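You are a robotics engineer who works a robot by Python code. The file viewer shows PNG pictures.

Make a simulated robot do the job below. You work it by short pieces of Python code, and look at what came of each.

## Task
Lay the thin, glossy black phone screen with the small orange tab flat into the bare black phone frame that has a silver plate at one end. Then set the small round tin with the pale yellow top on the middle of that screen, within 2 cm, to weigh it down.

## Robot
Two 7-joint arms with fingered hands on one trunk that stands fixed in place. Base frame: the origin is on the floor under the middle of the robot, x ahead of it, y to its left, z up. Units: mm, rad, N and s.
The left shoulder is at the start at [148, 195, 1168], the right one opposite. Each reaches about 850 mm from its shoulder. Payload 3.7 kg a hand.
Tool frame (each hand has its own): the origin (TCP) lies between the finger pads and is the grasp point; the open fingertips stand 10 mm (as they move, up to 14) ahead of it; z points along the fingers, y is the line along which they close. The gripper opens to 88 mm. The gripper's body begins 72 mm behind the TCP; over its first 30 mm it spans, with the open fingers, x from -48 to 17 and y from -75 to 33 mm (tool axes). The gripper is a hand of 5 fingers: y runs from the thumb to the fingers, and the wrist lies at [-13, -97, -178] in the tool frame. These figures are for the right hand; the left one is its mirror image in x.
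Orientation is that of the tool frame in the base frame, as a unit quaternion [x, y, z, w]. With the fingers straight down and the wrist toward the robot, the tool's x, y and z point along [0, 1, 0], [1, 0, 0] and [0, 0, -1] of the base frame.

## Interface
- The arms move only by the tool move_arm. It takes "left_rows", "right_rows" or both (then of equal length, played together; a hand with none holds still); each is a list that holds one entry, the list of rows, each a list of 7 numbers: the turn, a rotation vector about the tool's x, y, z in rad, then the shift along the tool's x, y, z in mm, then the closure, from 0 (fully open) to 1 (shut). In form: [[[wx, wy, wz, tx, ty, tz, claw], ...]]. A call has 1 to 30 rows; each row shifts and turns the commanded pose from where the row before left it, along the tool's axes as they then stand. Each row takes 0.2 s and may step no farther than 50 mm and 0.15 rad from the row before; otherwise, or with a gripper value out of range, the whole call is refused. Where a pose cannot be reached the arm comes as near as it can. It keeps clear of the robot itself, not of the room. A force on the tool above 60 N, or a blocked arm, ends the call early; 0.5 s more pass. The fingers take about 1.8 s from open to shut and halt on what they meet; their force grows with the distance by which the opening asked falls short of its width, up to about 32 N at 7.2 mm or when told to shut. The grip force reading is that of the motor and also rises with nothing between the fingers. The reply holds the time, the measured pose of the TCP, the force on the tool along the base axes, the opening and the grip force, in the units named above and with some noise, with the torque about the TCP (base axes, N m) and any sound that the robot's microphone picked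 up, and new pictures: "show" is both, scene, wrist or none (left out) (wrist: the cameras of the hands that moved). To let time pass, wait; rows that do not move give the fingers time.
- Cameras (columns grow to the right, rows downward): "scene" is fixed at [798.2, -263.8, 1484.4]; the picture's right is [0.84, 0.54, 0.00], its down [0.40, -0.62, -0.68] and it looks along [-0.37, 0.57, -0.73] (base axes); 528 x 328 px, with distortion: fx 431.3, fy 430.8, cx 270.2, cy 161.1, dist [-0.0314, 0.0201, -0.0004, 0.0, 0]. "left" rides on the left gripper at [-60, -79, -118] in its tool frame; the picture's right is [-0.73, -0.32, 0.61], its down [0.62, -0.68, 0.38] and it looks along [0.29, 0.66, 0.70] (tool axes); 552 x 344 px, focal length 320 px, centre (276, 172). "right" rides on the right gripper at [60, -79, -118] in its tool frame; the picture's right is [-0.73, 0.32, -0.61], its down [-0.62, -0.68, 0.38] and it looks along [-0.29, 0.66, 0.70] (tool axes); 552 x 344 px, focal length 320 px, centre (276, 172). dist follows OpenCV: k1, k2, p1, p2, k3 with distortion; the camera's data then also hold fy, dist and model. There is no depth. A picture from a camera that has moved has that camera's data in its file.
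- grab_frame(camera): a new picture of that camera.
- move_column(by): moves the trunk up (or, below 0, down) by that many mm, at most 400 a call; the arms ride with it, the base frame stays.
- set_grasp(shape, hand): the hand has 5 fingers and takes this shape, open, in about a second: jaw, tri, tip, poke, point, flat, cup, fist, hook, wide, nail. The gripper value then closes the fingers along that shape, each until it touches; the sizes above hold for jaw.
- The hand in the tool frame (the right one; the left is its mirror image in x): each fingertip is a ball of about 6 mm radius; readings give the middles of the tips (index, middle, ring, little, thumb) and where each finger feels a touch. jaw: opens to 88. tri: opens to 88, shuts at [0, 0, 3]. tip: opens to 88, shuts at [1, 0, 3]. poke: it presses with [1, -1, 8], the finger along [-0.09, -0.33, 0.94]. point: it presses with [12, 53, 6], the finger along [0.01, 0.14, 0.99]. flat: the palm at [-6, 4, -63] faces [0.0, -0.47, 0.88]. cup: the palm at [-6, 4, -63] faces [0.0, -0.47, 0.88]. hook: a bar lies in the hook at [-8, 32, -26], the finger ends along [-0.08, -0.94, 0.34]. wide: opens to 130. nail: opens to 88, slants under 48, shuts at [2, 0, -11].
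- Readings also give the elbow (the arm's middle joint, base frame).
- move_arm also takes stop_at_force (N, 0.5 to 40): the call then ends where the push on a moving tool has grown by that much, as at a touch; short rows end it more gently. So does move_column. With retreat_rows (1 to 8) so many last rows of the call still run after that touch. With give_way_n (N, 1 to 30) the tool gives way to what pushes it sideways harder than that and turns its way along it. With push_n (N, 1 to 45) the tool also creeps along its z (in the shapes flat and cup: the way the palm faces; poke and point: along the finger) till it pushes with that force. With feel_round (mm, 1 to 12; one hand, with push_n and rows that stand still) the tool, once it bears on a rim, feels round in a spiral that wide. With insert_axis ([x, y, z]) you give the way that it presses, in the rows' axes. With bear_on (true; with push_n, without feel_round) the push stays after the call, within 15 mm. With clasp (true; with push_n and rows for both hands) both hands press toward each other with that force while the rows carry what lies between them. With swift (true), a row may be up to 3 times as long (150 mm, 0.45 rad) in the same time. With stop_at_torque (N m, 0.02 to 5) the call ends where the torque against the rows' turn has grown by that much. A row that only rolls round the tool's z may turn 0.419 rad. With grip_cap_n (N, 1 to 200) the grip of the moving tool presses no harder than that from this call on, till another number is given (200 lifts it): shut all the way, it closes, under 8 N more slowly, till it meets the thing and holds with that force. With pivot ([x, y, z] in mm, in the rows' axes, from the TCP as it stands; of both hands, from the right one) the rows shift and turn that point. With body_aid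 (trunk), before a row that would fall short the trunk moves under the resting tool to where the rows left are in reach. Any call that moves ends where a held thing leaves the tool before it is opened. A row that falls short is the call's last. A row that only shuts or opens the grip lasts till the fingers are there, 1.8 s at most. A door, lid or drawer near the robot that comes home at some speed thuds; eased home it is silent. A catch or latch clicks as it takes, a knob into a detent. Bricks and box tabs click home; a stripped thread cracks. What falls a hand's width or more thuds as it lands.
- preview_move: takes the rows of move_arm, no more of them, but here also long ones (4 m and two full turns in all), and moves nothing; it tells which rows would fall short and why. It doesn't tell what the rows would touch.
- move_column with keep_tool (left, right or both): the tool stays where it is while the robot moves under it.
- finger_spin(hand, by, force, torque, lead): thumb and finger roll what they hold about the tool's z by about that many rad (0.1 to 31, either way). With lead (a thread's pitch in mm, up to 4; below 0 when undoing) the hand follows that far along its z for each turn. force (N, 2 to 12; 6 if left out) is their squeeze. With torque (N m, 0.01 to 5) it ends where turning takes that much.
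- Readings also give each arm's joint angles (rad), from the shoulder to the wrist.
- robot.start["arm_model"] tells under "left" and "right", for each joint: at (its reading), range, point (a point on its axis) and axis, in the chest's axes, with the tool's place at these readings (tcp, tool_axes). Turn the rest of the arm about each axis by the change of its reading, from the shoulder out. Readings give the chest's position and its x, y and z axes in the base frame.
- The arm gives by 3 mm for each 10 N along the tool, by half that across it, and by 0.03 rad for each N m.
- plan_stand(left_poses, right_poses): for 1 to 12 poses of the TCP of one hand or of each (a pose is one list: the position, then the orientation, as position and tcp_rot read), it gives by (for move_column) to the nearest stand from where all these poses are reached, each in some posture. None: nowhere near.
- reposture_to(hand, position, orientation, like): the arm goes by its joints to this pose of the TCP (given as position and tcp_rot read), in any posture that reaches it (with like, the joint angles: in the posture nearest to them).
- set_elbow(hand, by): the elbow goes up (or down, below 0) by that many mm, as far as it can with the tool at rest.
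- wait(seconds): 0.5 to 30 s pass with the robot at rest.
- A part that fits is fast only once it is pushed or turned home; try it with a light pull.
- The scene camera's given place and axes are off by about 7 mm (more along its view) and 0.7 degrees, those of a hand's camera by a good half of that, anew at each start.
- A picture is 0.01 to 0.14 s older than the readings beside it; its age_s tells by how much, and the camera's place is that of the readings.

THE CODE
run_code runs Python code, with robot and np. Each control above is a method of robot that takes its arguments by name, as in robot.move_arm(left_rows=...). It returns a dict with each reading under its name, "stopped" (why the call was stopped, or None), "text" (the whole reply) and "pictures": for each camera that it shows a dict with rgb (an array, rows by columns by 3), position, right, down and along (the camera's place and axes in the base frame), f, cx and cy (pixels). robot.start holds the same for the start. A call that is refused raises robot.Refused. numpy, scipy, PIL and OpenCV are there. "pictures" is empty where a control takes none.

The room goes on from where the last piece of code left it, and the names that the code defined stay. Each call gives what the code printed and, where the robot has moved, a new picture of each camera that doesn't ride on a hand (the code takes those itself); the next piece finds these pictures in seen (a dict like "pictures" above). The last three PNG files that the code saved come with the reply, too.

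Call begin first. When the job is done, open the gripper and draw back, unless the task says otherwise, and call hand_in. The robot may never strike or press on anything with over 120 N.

Request:
begin()

```text
The code runs in /workdir/runs/start0.
time: 0.0
left_position: [484.5, 345.1, 1043.9]
left_tcp_rot: [0.707, 0.707, 0.0, 0.001]
left_ft_force: [0.2, 0.5, -0.1]
left_wrist_torque: [0.0, 0.0, -0.01]
left_width: 87.6
left_grasp_force: 0.1
left_shape: jaw
left_fingertips: [[-4.7, 49.2, 2.6], [9.5, 50.2, 3.0], [23.1, 50.8, 0.2], [36.6, 48.5, -15.7], [0.1, -50.7, 0.7]]
left_joint angles: [0.536, 0.97, 0.375, 2.381, 1.089, -1.855, 0.494]
left_elbow: [208.8, 475.2, 998.4]
right_position: [488.9, -95.0, 991.1]
right_tcp_rot: [0.707, 0.707, 0.0, 0.0]
right_ft_force: [0.0, -0.2, -0.8]
right_wrist_torque: [0.02, -0.04, 0.01]
right_width: 87.6
right_grasp_force: 0.0
right_shape: jaw
right_fingertips: [[5.6, 49.0, 1.7], [-8.6, 49.7, 4.0], [-23.1, 49.3, -0.4], [-36.9, 48.3, -16.1], [-0.3, -50.2, 1.5]]
right_joint angles: [1.311, 0.665, -0.953, 2.501, 0.724, -2.011, 1.325]
right_elbow: [388.7, -381.5, 1027.9]
trunk travel left (down, up): [-189.0, 226.0]
chest position: [128.3, 0.3, 1174.5]
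chest axes: [[0.9436, -0.0002, -0.3311], [0.0002, 1.0, 0.0], [0.3311, -0.0001, 0.9436]]
at 0 s; pictures: scene
```

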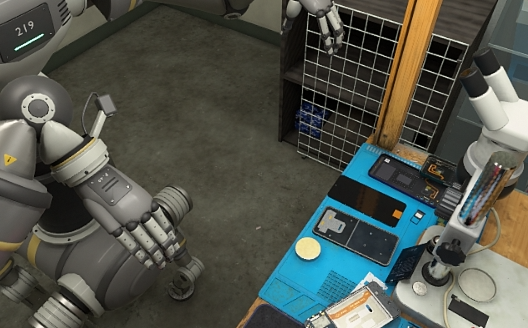

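```python
import numpy as np, cv2
from PIL import Image
print(robot.start.keys())
print(robot.start['arm_model'])
def save(p,name,s=2,crop=None):
    im=p['rgb']
    if crop: im=im[crop[1]:crop[3],crop[0]:crop[2]]
    im=cv2.resize(im,None,fx=s,fy=s,interpolation=cv2.INTER_CUBIC)
    Image.fromarray(im).save(name)
r=robot.grab_frame(camera='scene')
print(r.keys())
ps=r['pictures']['scene']
print({k:v for k,v in ps.items() if k!='rgb'})
save(ps,'scene.png',4,(230,100,528,328))
pl=robot.grab_frame(camera='left')['pictures']['left']
pr=robot.grab_frame(camera='right')['pictures']['right']
print({k:v for k,v in pr.items() if k!='rgb'})
save(pl,'l.png');save(pr,'r.png')
```

```text
dict_keys(['stopped', 'text', 'time', 'left_position', 'left_tcp_rot', 'left_ft_force', 'left_wrist_torque', 'left_width', 'left_grasp_force', 'left_shape', 'left_fingertips', 'left_joint angles', 'left_elbow', 'right_position', 'right_tcp_rot', 'right_ft_force', 'right_wrist_torque', 'right_width', 'right_grasp_force', 'right_shape', 'right_fingertips', 'right_joint angles', 'right_elbow', 'trunk travel left (down, up)', 'chest position', 'chest axes', 'pictures', 'arm_model'])
{'left': {'at': [0.53529, 0.96953, 0.37577, 2.38115, 1.08856, -1.85459, 0.49323], 'range': [[-1.15192, 2.96706], [-0.40143, 2.56563], [-2.56563, 2.56563], [0.03491, 2.51327], [-2.86234, 2.86234], [-2.00713, 2.00713], [-3.00197, 3.00197]], 'point': [[20.0, 125.0, 0.0], [20.0, 195.0, 0.0], [48.8, 277.3, -48.6], [135.4, 475.7, -139.9], [178.6, 452.6, -49.5], [227.9, 357.6, 129.9], [273.7, 357.6, 99.4]], 'axis': [[0.0, -1.0, 0.0], [0.8601, 0.0, 0.5101], [-0.2885, -0.8246, 0.4865], [0.7069, -0.5262, -0.4726], [-0.236, 0.4544, -0.859], [-0.2628, -0.8808, -0.3938], [-0.8321, 0.0003, 0.5547]], 'slides': [False, False, False, False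, False, False, False], 'tcp': [378.2, 345.0, -5.9], 'tool_axes': [[0.0002, 1.0, -0.0002], [0.9437, -0.0001, 0.3307], [0.3307, -0.0002, -0.9437]]}, 'right': {'at': [1.31057, 0.66427, -0.95312, 2.50175, 0.72484, -2.0101, 1.3247], 'range': [[-1.15192, 2.96706], [-0.40143, 2.56563], [-2.56563, 2.56563], [0.03491, 2.51327], [-2.86234, 2.86234], [-2.00713, 2.00713], [-3.00197, 3.00197]], 'point': [[20.0, -125.0, 0.0], [20.0, -195.0, 0.0], [96.0, -256.5, -20.2], [292.3, -380.9, -54.5], [298.4, -290.2, -6.6], [250.0, -106.8, 81.1], [295.8, -106.8, 50.6]], 'axis': [[0.0, -1.0, 0.0], [-0.2573, 0.0, -0.9663], [0.7609, -0.6165, -0.2026], [-0.1352, -0.456, 0.8797], [-0.2315, 0.8778, 0.4194], [0.5376, -0.2439, 0.8072], [0.8323, -0.0001, -0.5543]], 'slides': [False, False, False, False, False, False, False], 'tcp': [400.3, -94.2, -54.7], 'tool_axes': [[0.0002, 1.0, 0.0002], [0.9436, -0.0002, 0.3311], [0.3311, 0.0001, -0.9436]]}}
dict_keys(['stopped', 'text', 'taken', 'pictures'])
{'position': array([ 798.2, -263.8, 1484.4]), 'right': array([0.8395, 0.5433, 0.    ]), 'down': array([ 0.3984, -0.6156, -0.6799]), 'along': array([-0.3694,  0.5708, -0.7333]), 'f': 431.3, 'cx': 270.2, 'cy': 161.1, 'fy': 430.8, 'dist': array([-0.0314,  0.0201, -0.0004,  0.    ,  0.    ]), 'model': 'radial', 'age_s': 0.054}
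{'position': array([ 409.3,  -35.1, 1109.7]), 'right': array([ 0.3233, -0.7266,  0.6063]), 'down': array([-0.6815, -0.6233, -0.3835]), 'along': array([ 0.6565, -0.2892, -0.6966]), 'f': 320.4, 'cx': 276.0, 'cy': 172.0, 'age_s': 0.036}
at 0 s; pictures: scene.png, l.png, r.png
```

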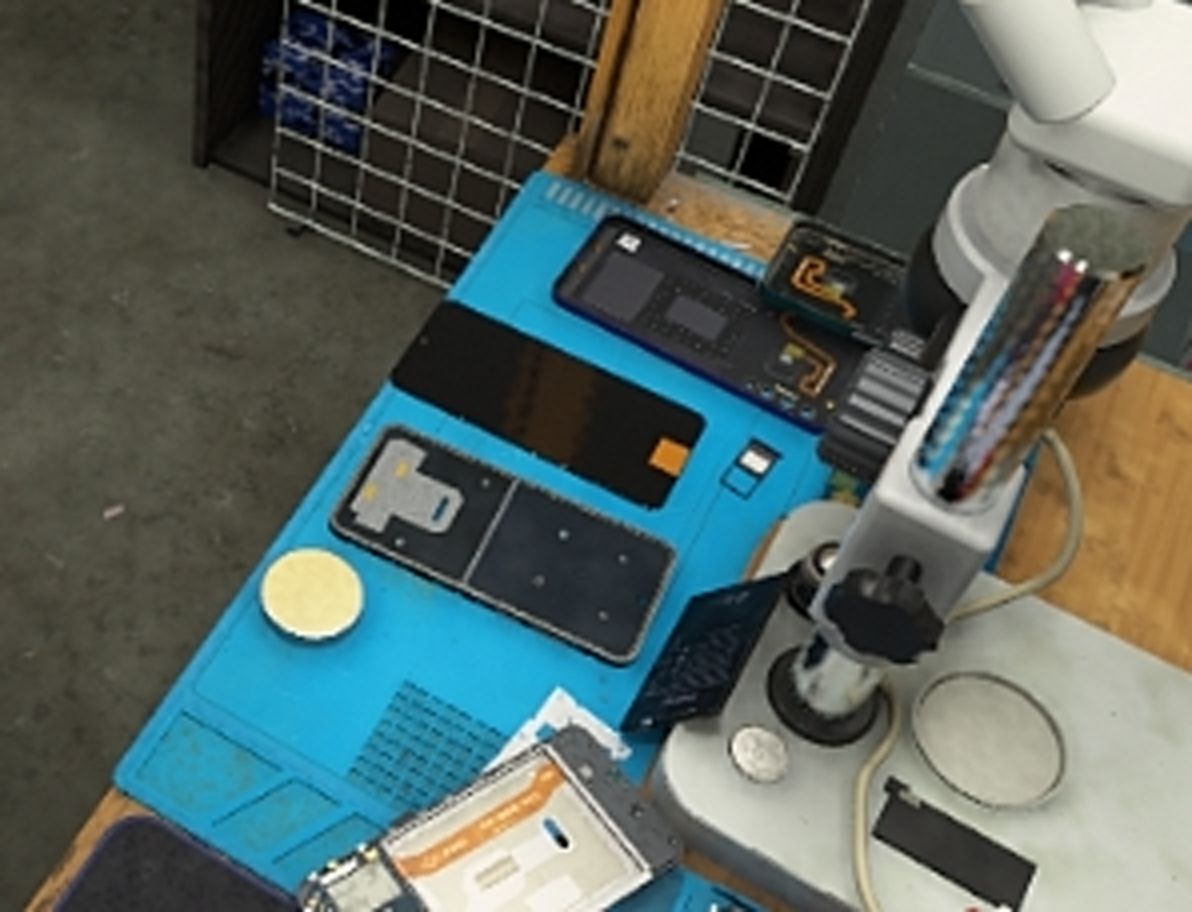

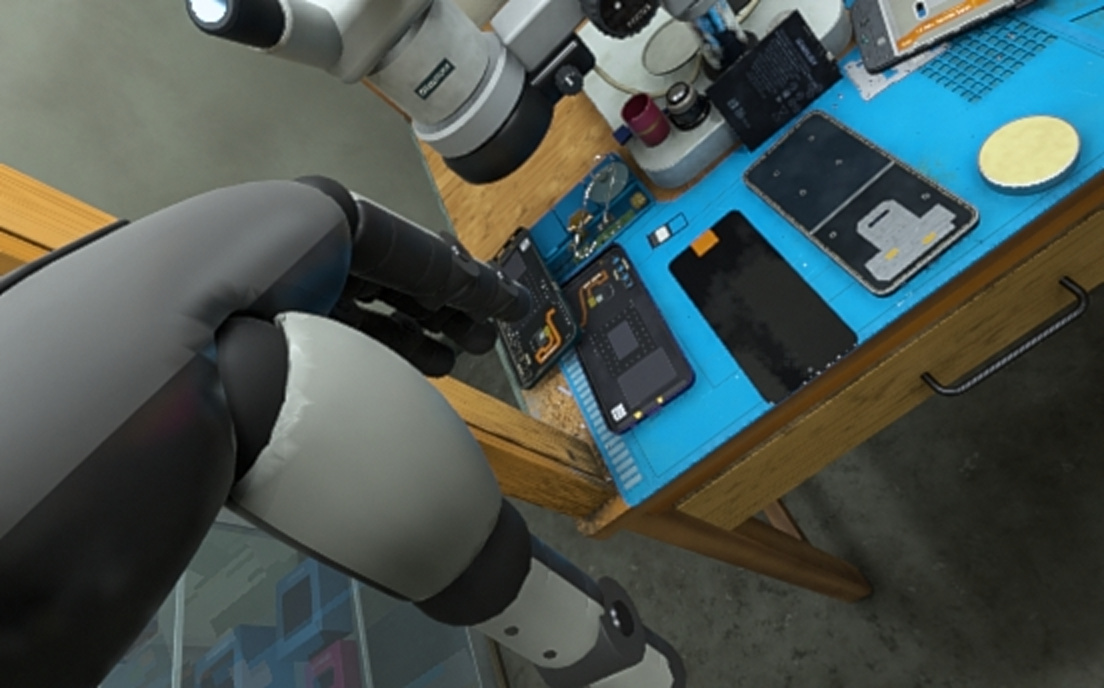

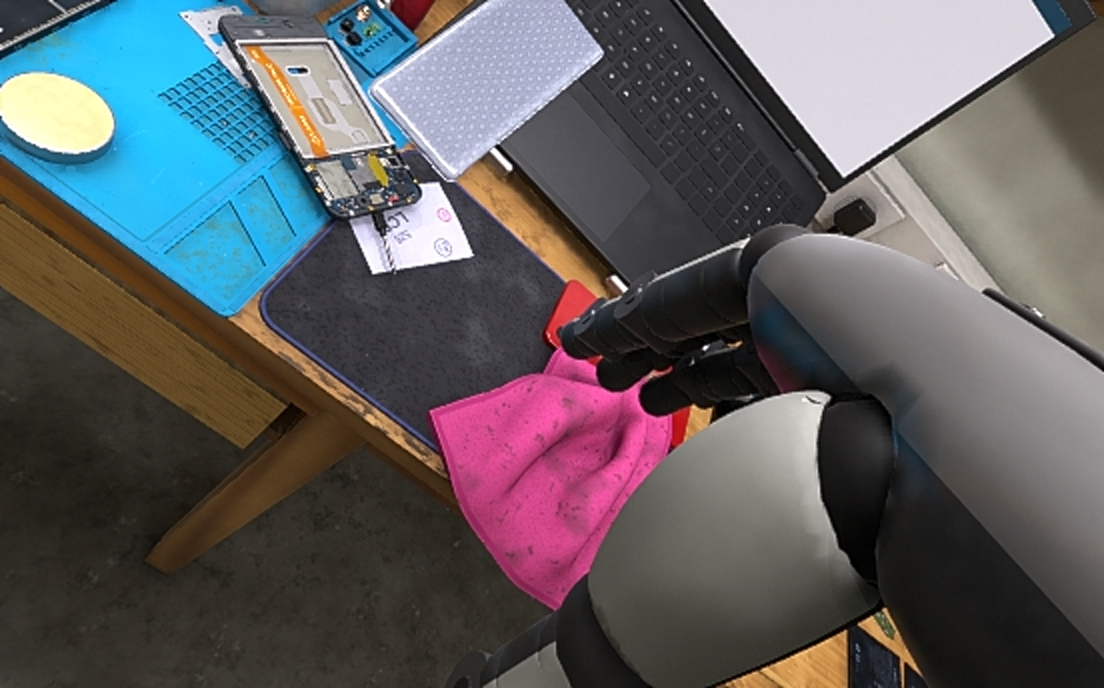

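```python
from scipy.spatial.transform import Rotation as Rot
def ray(p,u,v):
    fy=p.get('fy',p['f'])
    x=(u-p['cx'])/p['f'];y=(v-p['cy'])/fy
    if 'dist' in p:
        K=np.array([[p['f'],0,p['cx']],[0,fy,p['cy']],[0,0,1]])
        x,y=cv2.undistortPoints(np.array([[[u,v]]],float),K,np.array(p['dist'],float))[0,0]
    d=x*np.array(p['right'])+y*np.array(p['down'])+np.array(p['along'])
    return np.array(p['position'],float),d/np.linalg.norm(d)
def onz(p,u,v,z):
    o,d=ray(p,u,v);return o+d*(z-o[2])/d[2]
def tri(*obs):
    A=np.zeros((3,3));b=np.zeros(3);rs=[]
    for p,u,v in obs:
        o,d=ray(p,u,v);M=np.eye(3)-np.outer(d,d);A+=M;b+=M@o;rs.append((o,M))
    X=np.linalg.solve(A,b)
    return X.round(1),[round(float(np.linalg.norm(M@(X-o))),1) for o,M in rs]
def proj(p,X):
    X=np.atleast_2d(X)-np.array(p['position'])
    z=X@np.array(p['along']);x=X@np.array(p['right'])/z;y=X@np.array(p['down'])/z
    if 'dist' in p:
        k1,k2,p1,p2,k3=p['dist'];r2=x*x+y*y;c=1+k1*r2+k2*r2*r2+k3*r2**3
        x,y=x*c+2*p1*x*y+p2*(r2+2*x*x),y*c+p1*(r2+2*y*y)+2*p2*x*y
    return np.c_[p['cx']+p['f']*x,p['cy']+p.get('fy',p['f'])*y]
S=lambda u,v:(ps,230+(u+.5)/4-.5,100+(v+.5)/4-.5)
L=lambda u,v:(pl,(u+.5)/2-.5,(v+.5)/2-.5)
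R_=lambda u,v:(pr,(u+.5)/2-.5,(v+.5)/2-.5)
print('tin',tri(S(312,593),L(1029,152),R_(55,113)))
print('tab',tri(S(668,456),L(705,243)))
print('scr',tri(S(447,298),L(775,406)),tri(S(388,380),L(862,340)),tri(S(708,412),L(665,266)),tri(S(660,512),L(738,206)))
print('frame',tri(S(388,420),L(882,299)),tri(S(326,528),L(984,214)),tri(S(682,546),L(740,175)),tri(S(630,668),L(818,106)))
print('mat',tri(S(540,171),L(632,506)),tri(S(113,783),R_(228,318)))
save(pl,'l.png',5,(300,30,552,230))
```

```text
tin (array([624.2, 127.8, 785.7]), [4.3, 6.3, 8.7])
tab (array([735.1, 294. , 788.7]), [0.5, 0.5])
scr (array([595.7, 325. , 790.3]), [2.2, 2.2]) (array([596.2, 260.6, 789.8]), [0.4, 0.4]) (array([741.8, 328. , 791.2]), [1.1, 1.1]) (array([743.6, 259.8, 788.1]), [1.6, 1.6])
frame (array([608.8, 236.8, 791.6]), [0.2, 0.2]) (array([614.2, 166. , 789.3]), [0.9, 0.9]) (array([760.4, 243.8, 793.6]), [1.0, 1.0]) (array([764.7, 172.9, 790.1]), [0.7, 0.7])
mat (array([597.5, 440.1, 790.5]), [2.3, 2.3]) (array([592.8,   6.2, 766.3]), [5.3, 5.3])
at 0 s; pictures: l.png
```

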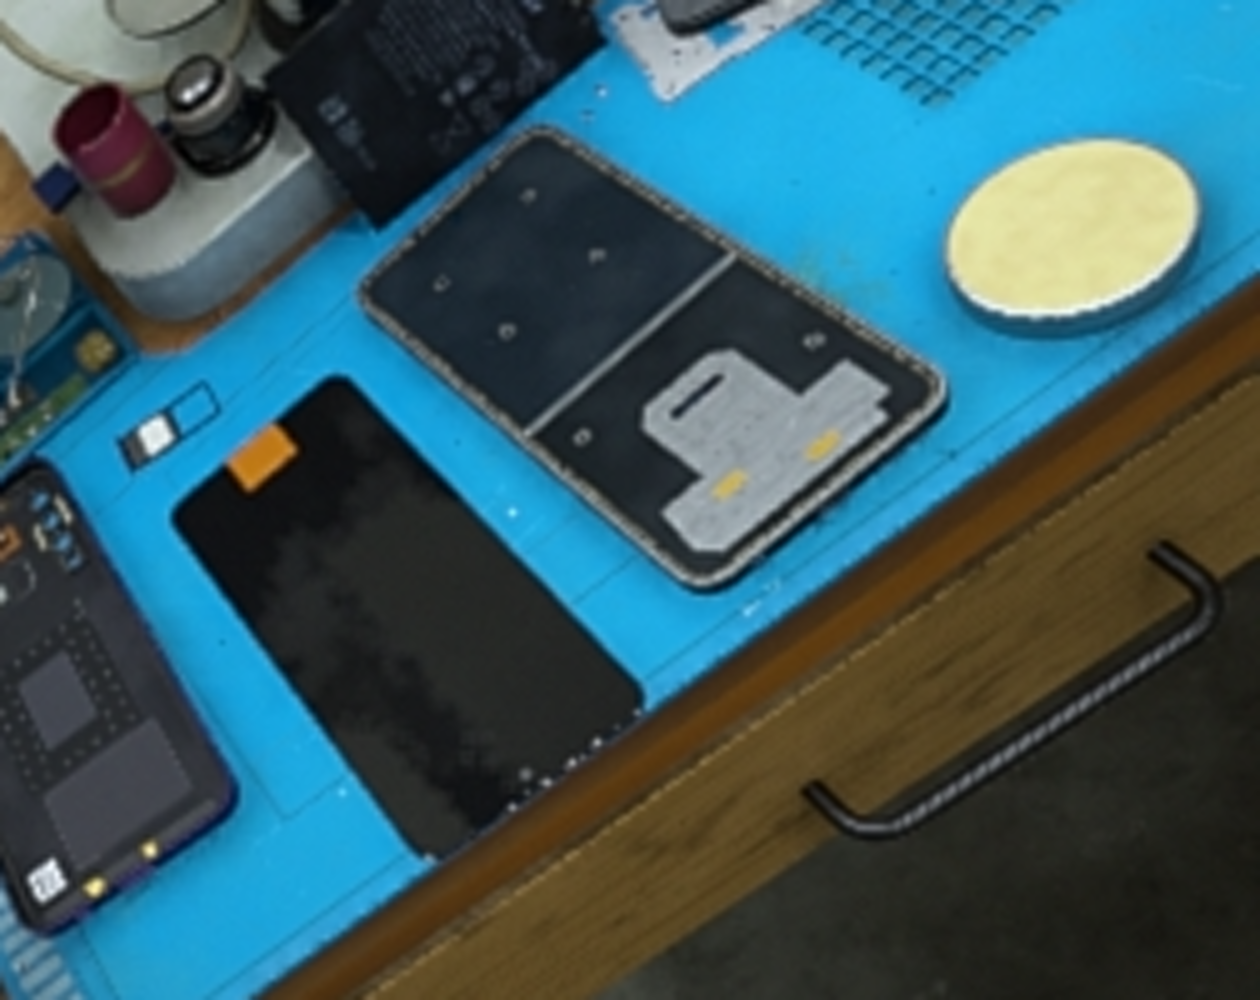

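```python
save(ps,'scene.png',3)
save(pl,'l.png',3)
st=dict(robot.start)
def upd(r):
    for k,v in r.items():
        if k not in('pictures',): st[k]=v
    return r
def pose(h):
    return np.array(st[h+'_position'],float),Rot.from_quat(st[h+'_tcp_rot'])
cmd={h:pose(h) for h in('left','right')}
claw={'left':0.,'right':0.}
def mkrows(p0,R0,p1,R1,c0,c1=None,step=40,astep=0.12,n=None):
    if c1 is None:c1=c0
    rv=(R0.inv()*R1).as_rotvec();dp=np.array(p1,float)-p0
    if n is None:n=max(1,int(np.ceil(max(np.linalg.norm(dp)/step,np.linalg.norm(rv)/astep))))
    rows=[];R=R0
    for i in range(n):
        t=R.inv().apply(dp/n)
        rows.append([*(rv/n),*t,c0+(c1-c0)*(i+1)/n])
        R=R*Rot.from_rotvec(rv/n)
    return [[float(x) for x in r] for r in rows]
def Rax(y=None,z=None):
    y=np.array(y,float);z=np.array(z,float);z/=np.linalg.norm(z);y-=z*(y@z);y/=np.linalg.norm(y)
    return Rot.from_matrix(np.c_[np.cross(y,z),y,z])
Rdown=Rax([1,0,0],[0,0,-1])
def prev(h,p1,R1):
    p0,R0=cmd[h]
    r=robot.preview_move(**{h+'_rows':[mkrows(p0,R0,p1,R1,claw[h],step=50,astep=.15)[:30]]})
    print(r['text']);return r
prev('left',[520,300,950],Rdown)
```

```text
every row is in reach
left fingertips at the last pose, as now bent (base frame): [[569.0, 295.0, 948.0], [570.0, 309.0, 947.0], [570.0, 323.0, 950.0], [568.0, 336.0, 966.0], [470.0, 300.0, 949.0]]
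at 0 s; pictures: scene, scene.png, l.png
```

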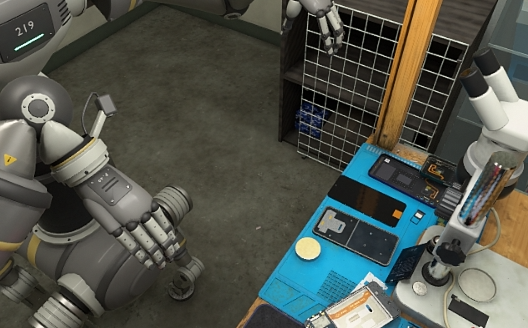

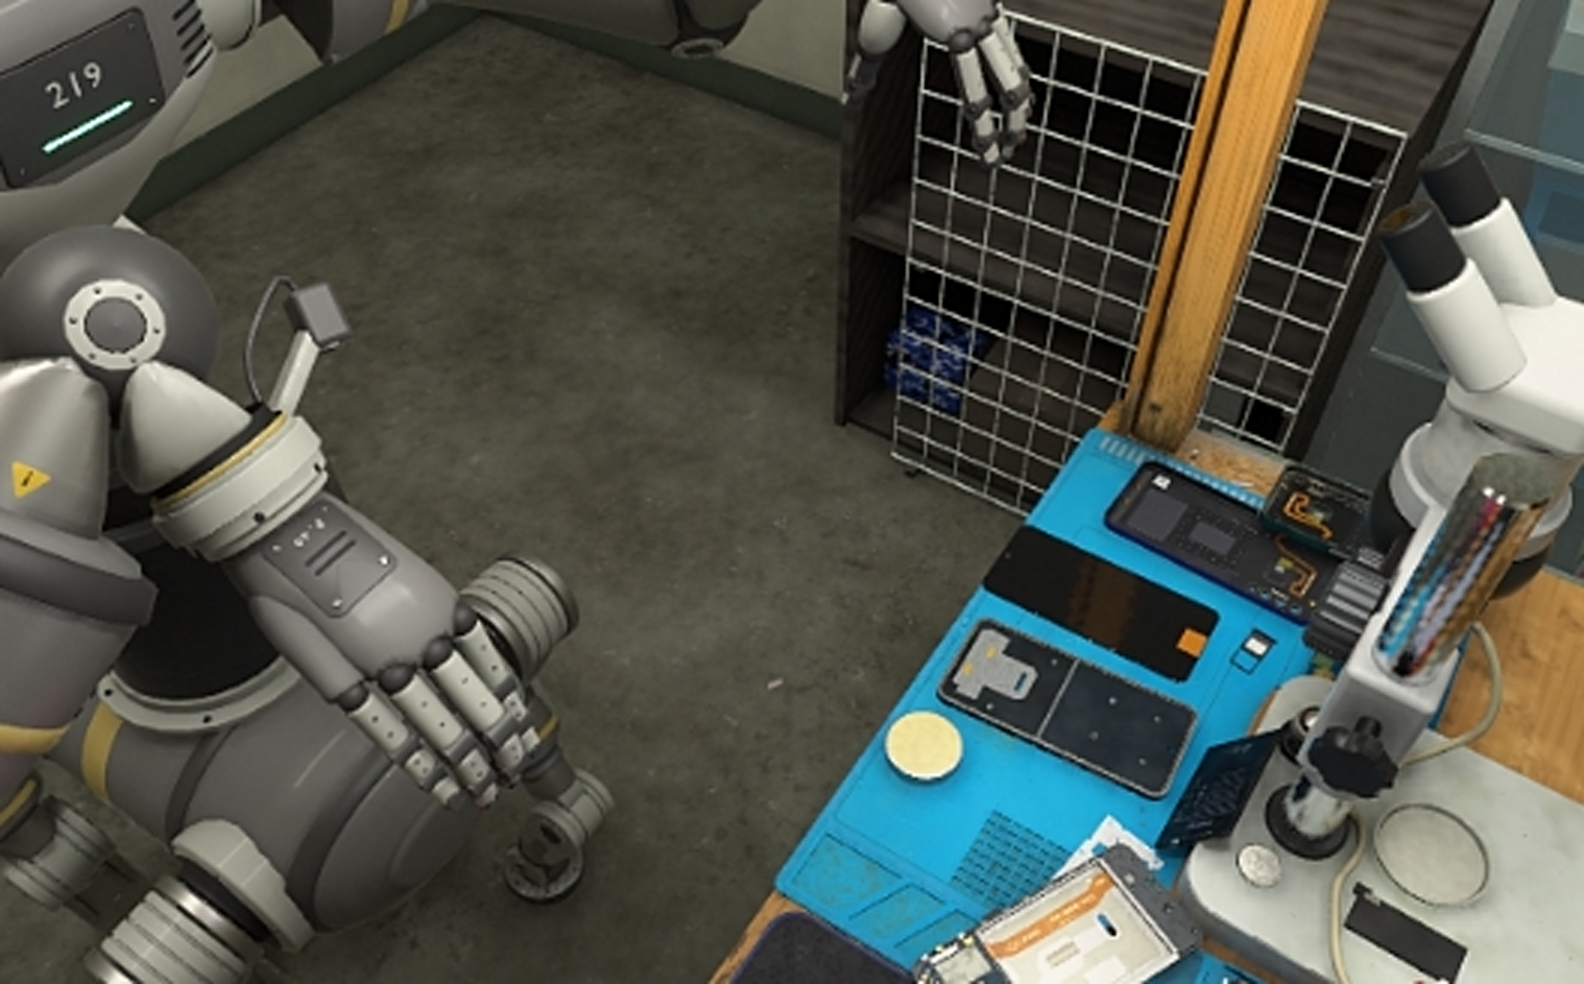

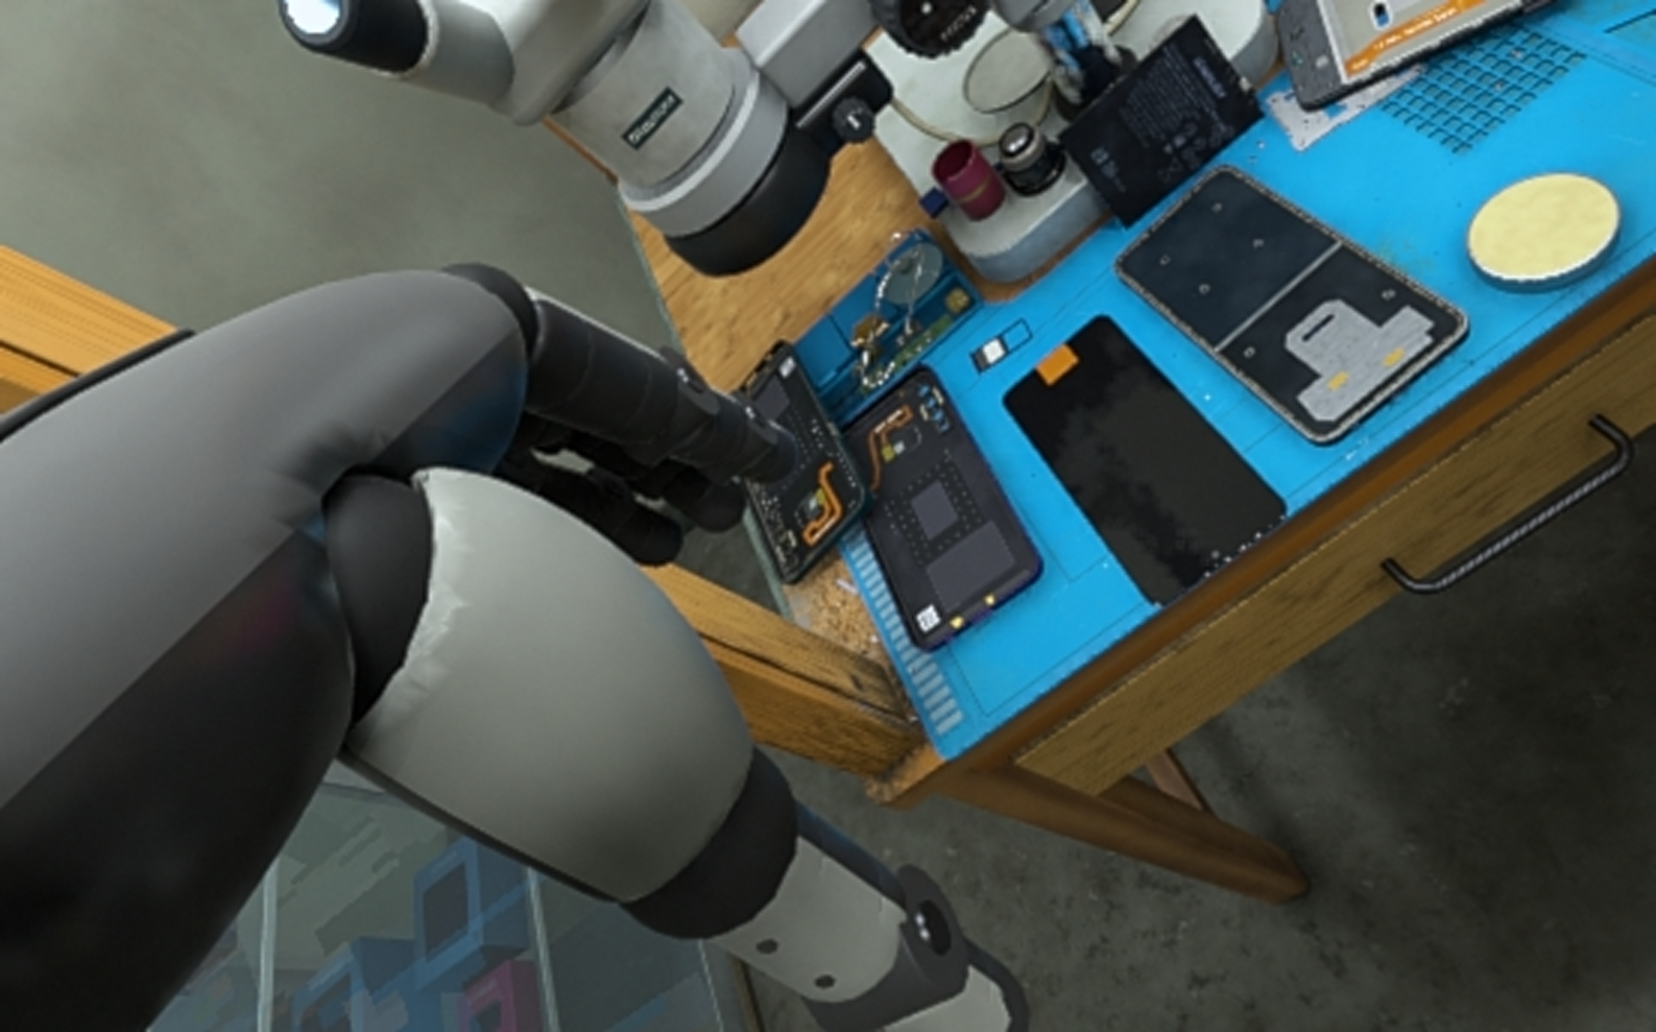

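```python
print('eyepiece',tri((ps,1445/3,160/3),(pl,312/3,12/3)))
print('post',onz(ps,1170/3,450/3,788),onz(ps,1125/3,430/3,788))
def brief(r,h):
    print('t',r.get('time'),'stop',r.get('stopped'),'pos',r[h+'_position'],'F',r[h+'_ft_force'],'T',r[h+'_wrist_torque'],'w',r[h+'_width'],'g',r[h+'_grasp_force'])
def go(h,p1=None,R1=None,c=None,step=40,astep=.12,n=None,verbose=True,hold=0,**kw):
    p0,R0=cmd[h]
    p1=p0.copy() if p1 is None else np.array(p1,float)
    R1=R0 if R1 is None else R1
    c1=claw[h] if c is None else c
    rows=mkrows(p0,R0,p1,R1,claw[h],c1,step,astep,n)
    rows+= [[0.]*6+[float(c1)]]*hold
    r=None
    for i in range(0,len(rows),30):
        r=upd(robot.move_arm(**{h+'_rows':[rows[i:i+30]]},**kw))
        if r['stopped']:break
    claw[h]=c1
    if r['stopped'] or 'push_n' in kw or 'short' in r['text']:
        cmd[h]=pose(h)
        if verbose:print(r['text'])
    else: cmd[h]=(p1,R1)
    if verbose:
        brief(r,h);print(' err',(pose(h)[0]-p1).round(1),(pose(h)[1]*R1.inv()).as_rotvec().round(3))
    return r
def cam(c):
    return robot.grab_frame(camera=c)['pictures'][c]
r=go('left',[510,300,900],Rdown)
print(r['text'])
pl2=cam('left');save(pl2,'l.png',3)
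```

```text
eyepiece (array([ 761.9,  391.2, 1112.8]), [1.2, 1.2])
post [656.19558525 454.17597769 788.        ] [618.97715437 455.55533544 788.        ]
t 1.3 stop None pos [508.8, 299.2, 899.9] F [-0.9, 0.5, 0.0] T [-0.01, 0.01, 0.01] w 87.6 g 0.0
 err [-1.2 -0.8 -0.1] [-0.001 -0.001  0.   ]
time: 1.3
left_position: [508.8, 299.2, 899.9]
left_tcp_rot: [0.707, 0.707, 0.0, 0.001]
left_ft_force: [-0.9, 0.5, 0.0]
left_wrist_torque: [-0.01, 0.01, 0.01]
left_width: 87.6
left_grasp_force: 0.0
left_shape: jaw
left_fingertips: [[-4.7, 49.2, 2.6], [9.5, 50.2, 3.0], [23.1, 50.8, 0.2], [36.6, 48.5, -15.7], [0.1, -50.7, 0.7]]
left_joint angles: [0.283, 0.888, 0.054, 2.349, 0.682, -1.475, 0.55]
left_elbow: [165.4, 450.1, 953.9]
right_position: [488.7, -95.0, 991.4]
right_tcp_rot: [0.707, 0.707, 0.0, 0.0]
right_ft_force: [0.0, -0.1, -0.8]
right_wrist_torque: [0.03, 0.0, -0.01]
right_width: 87.6
right_grasp_force: 0.0
right_shape: jaw
right_fingertips: [[5.6, 49.0, 1.7], [-8.6, 49.7, 4.0], [-23.1, 49.3, -0.4], [-36.9, 48.3, -16.1], [-0.3, -50.2, 1.5]]
right_joint angles: [1.311, 0.665, -0.953, 2.501, 0.724, -2.009, 1.325]
right_elbow: [386.6, -379.8, 1028.7]
left joints allow a turn about the tool's z of: [3.84, -0.698]
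trunk travel left (down, up): [-189.0, 226.0]
chest position: [127.9, 0.3, 1174.7]
chest axes: [[0.9439, 0.0, -0.3302], [0.0, 1.0, 0.0], [0.3302, 0.0, 0.9439]]
at 1 s; pictures: scene, l.png
```

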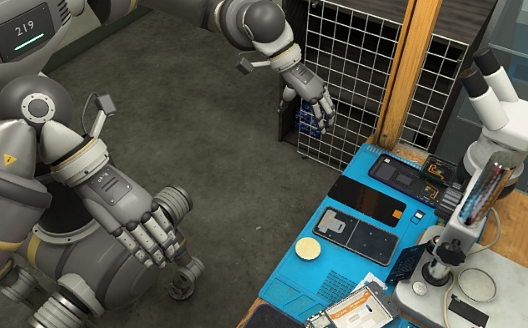

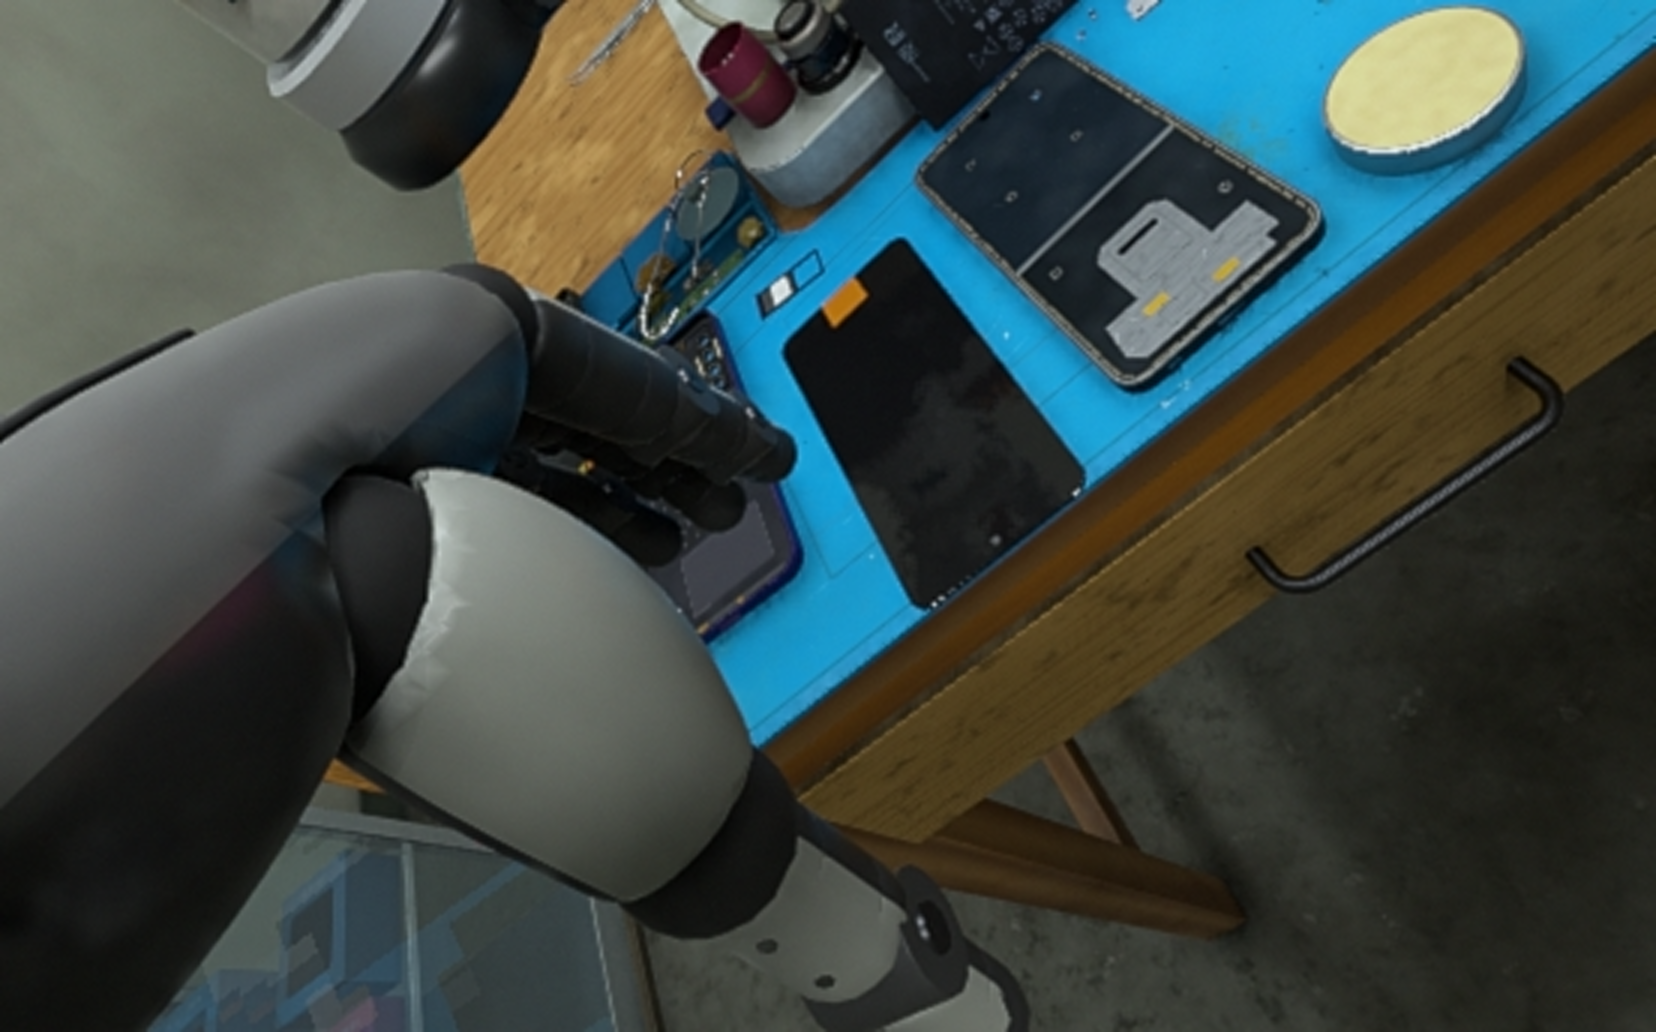

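```python
r=go('left',[590,330,850],Rdown)
pl3=cam('left');save(pl3,'l3.png',3)
r=go('left',[590,240,850],Rdown)
pl4=cam('left');save(pl4,'l4.png',3)
```

```text
t 2.4 stop None pos [588.8, 330.2, 850.5] F [0.5, 0.5, 0.4] T [-0.01, -0.01, -0.02] w 87.6 g 0.1
 err [-1.2  0.2  0.5] [-0.003  0.    -0.003]
t 3.5 stop None pos [589.4, 241.0, 849.0] F [0.2, -0.9, -0.4] T [0.0, -0.01, 0.0] w 87.6 g 0.0
 err [-0.6  1.  -1. ] [ 0.001 -0.001  0.   ]
at 3 s; pictures: scene, l3.png, l4.png
```

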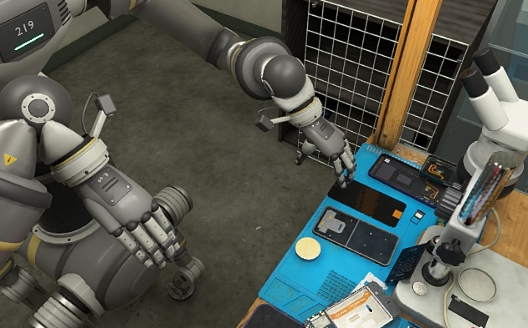

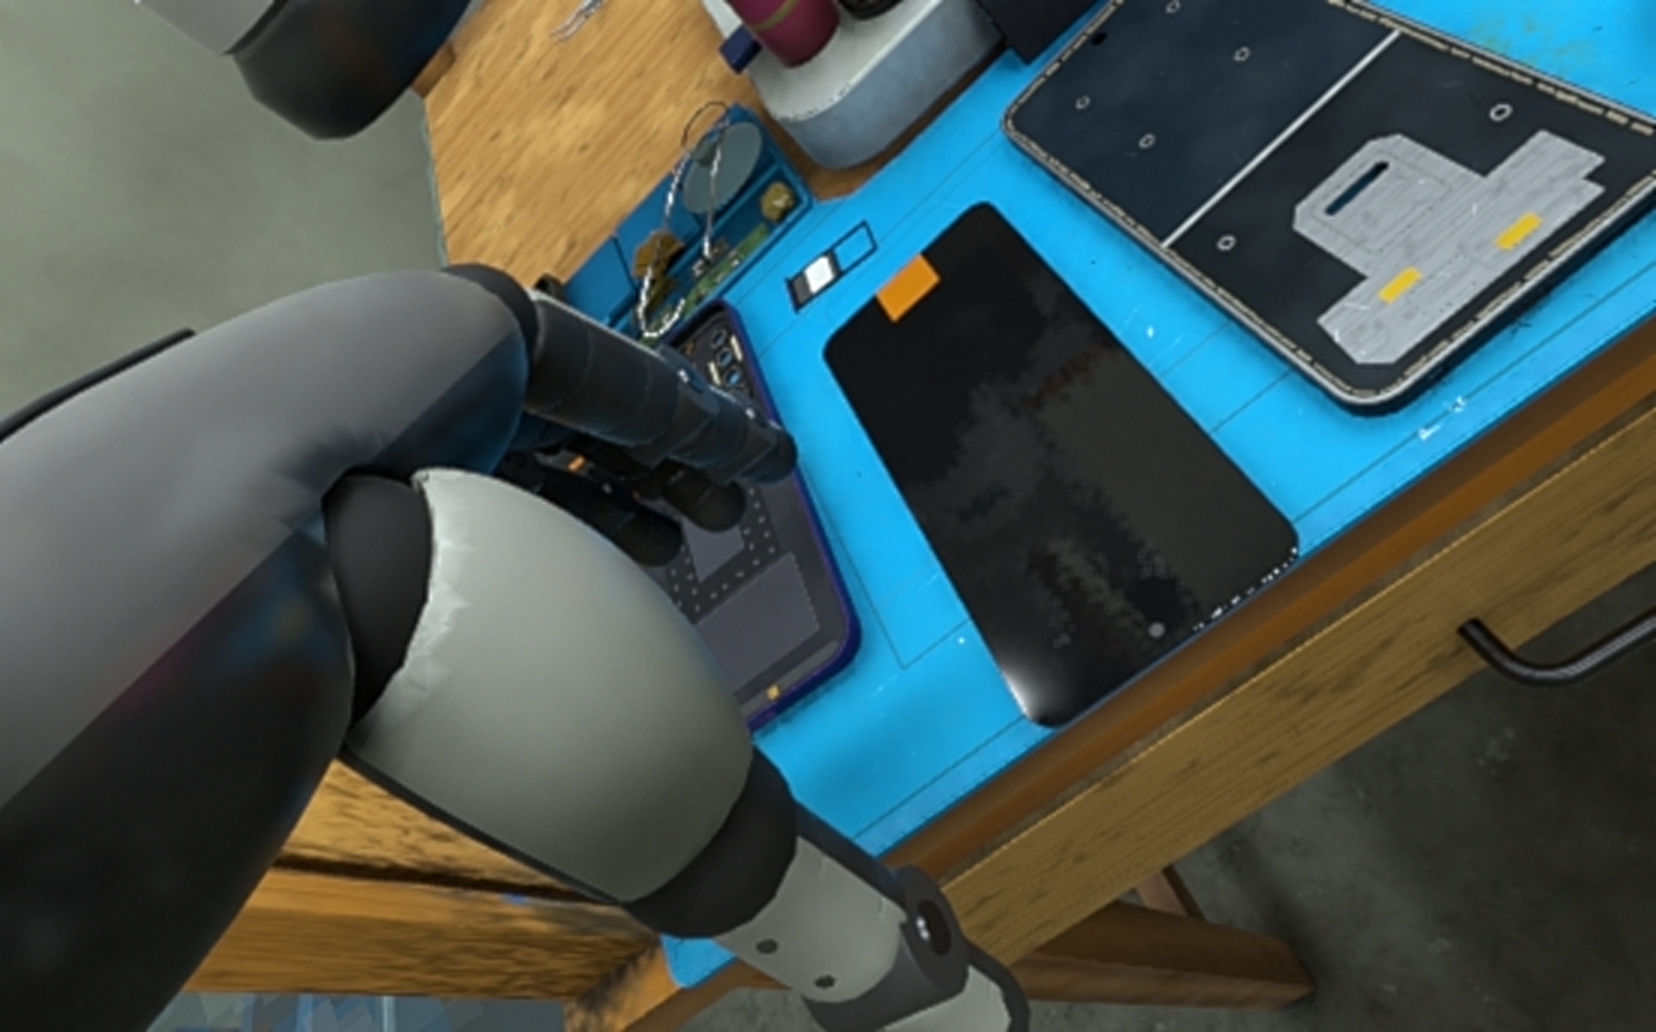

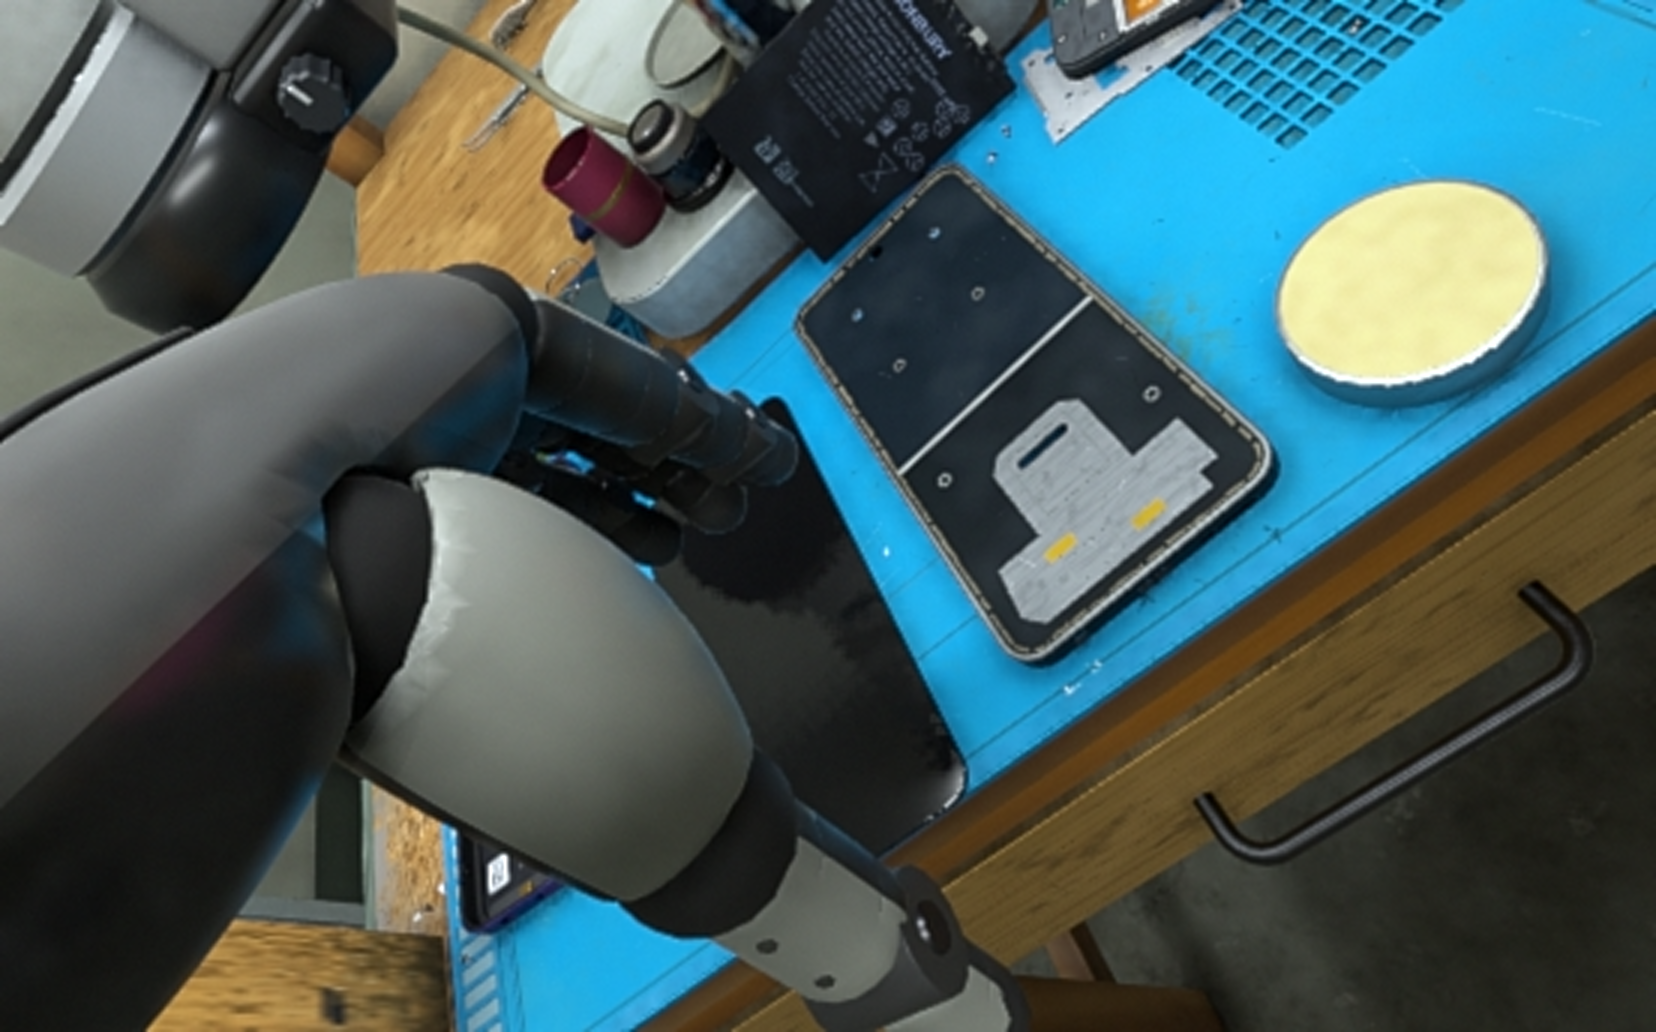

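```python
def P(p,u,v,s=3):return (p,(u+.5)/s-.5,(v+.5)/s-.5)
feat={
'y1':[P(pl,1337,381),P(pl2,1156,305),P(pl3,1400,284),P(pl4,1060,548)],
'y2':[P(pl,1392,358),P(pl2,1225,269),P(pl3,1519,231),P(pl4,1149,514)],
's1':[P(pl,1249,351),P(pl2,1056,273),P(pl3,1226,242),P(pl4,944,480)],
's2':[P(pl,1388,294),P(pl2,1225,186),P(pl3,1500,111),P(pl4,1151,393)],
's3':[P(pl,1204,288),P(pl2,1011,196),P(pl3,1147,141),P(pl4,899,365)],
's4':[P(pl,1258,243),P(pl2,1076,135),P(pl3,1242,53),P(pl4,978,293)],
's5':[P(pl,1165,260),P(pl2,971,164),P(pl3,1082,102),P(pl4,857,315)],
's6':[P(pl,1217,207),P(pl2,1036,95),P(pl3,1173,6),P(pl4,934,233)],
'matdot':[P(pl,1207,397),P(pl2,1006,335),P(pl3,1150,331),P(pl4,886,551)],
'tab':[P(pl,1057,364),P(pl2,844,302),P(pl3,907,287)],
'tin':[P(pl,1543,227),P(pl2,1423,80),P(pl4,1412,282)],
'h1':[P(pl,1387,564),P(pl2,1253,552),P(pl3,1468,625),P(pl4,1203,799)],
'h2':[P(pl,1597,420),P(pl2,1515,363),P(pl4,1529,589)],
'hb1':[P(pl,1425,587),P(pl2,1295,585),P(pl3,1545,675),P(pl4,1262,853)],
}
for k,v in feat.items():print(k,*tri(*v))
def ortho(p,z,x0=560,x1=800,y0=80,y1=360,s=4):
    # image: up = +x, left=+y
    xs=x1-(np.arange(int((x1-x0)*s))+.5)/s;ys=y1-(np.arange(int((y1-y0)*s))+.5)/s
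    X,Y=np.meshgrid(xs,ys,indexing='ij')
    uv=proj(p,np.c_[X.ravel(),Y.ravel(),np.full(X.size,z)]).astype(np.float32)
    im=cv2.remap(p['rgb'],uv[:,0].reshape(X.shape),uv[:,1].reshape(X.shape),cv2.INTER_CUBIC)
    return im
def grid(im,x0=560,x1=800,y0=80,y1=360,s=4,g=20):
    im=im.copy()
    for x in range(int(np.ceil(x0/g)*g),int(x1),g):
        v=int((x1-x)*s);cv2.line(im,(0,v),(12,v),(255,0,0),1);cv2.putText(im,str(x),(14,v+4),0,.4,(255,0,0),1)
        for y in range(int(np.ceil(y0/g)*g),int(y1),g):
            cv2.drawMarker(im,(int((y1-y)*s),v),(255,0,0),cv2.MARKER_CROSS,5)
    for y in range(int(np.ceil(y0/g)*g),int(y1),g):
        u=int((y1-y)*s);cv2.putText(im,str(y),(u-12,12),0,.4,(255,0,0),1)
    return im
def so(p,z,name,**k):
    Image.fromarray(grid(ortho(p,z,**k),**k)).save(name)
so(pl3,788,'o3.png');so(pl4,791,'o4.png')
```

```text
y1 [636.8 210.8 776.2] [1.9, 0.8, 1.5, 1.3]
y2 [629.4 190.4 776.9] [2.3, 1.0, 1.6, 1.7]
s1 [676.9 225.8 775.6] [1.6, 1.0, 1.5, 1.3]
s2 [655.1 172.5 776.9] [1.9, 1.0, 1.4, 1.3]
s3 [721.9 219.1 776.2] [1.2, 1.3, 1.5, 1.1]
s4 [721.8 188.7 776.6] [1.3, 1.3, 1.4, 1.2]
s5 [751.8 221.6 776.8] [0.9, 1.3, 1.1, 1.0]
s6 [756.3 187.4 776.2] [1.4, 1.0, 1.5, 1.0]
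matdot [675.1 251.8 770.3] [1.5, 1.2, 1.5, 1.3]
tab [748.1 293.8 773.9] [0.4, 0.9, 1.3]
tin [636.1 120.3 777.2] [1.8, 1.1, 2.3]
h1 [607.7 236.4 663.2] [1.8, 0.8, 1.0, 1.4]
h2 [607.4 130.4 665. ] [1.3, 0.4, 1.6]
hb1 [586.9 231.8 664.2] [2.5, 1.7, 1.4, 2.8]
at 3 s; pictures: o3.png, o4.png
```

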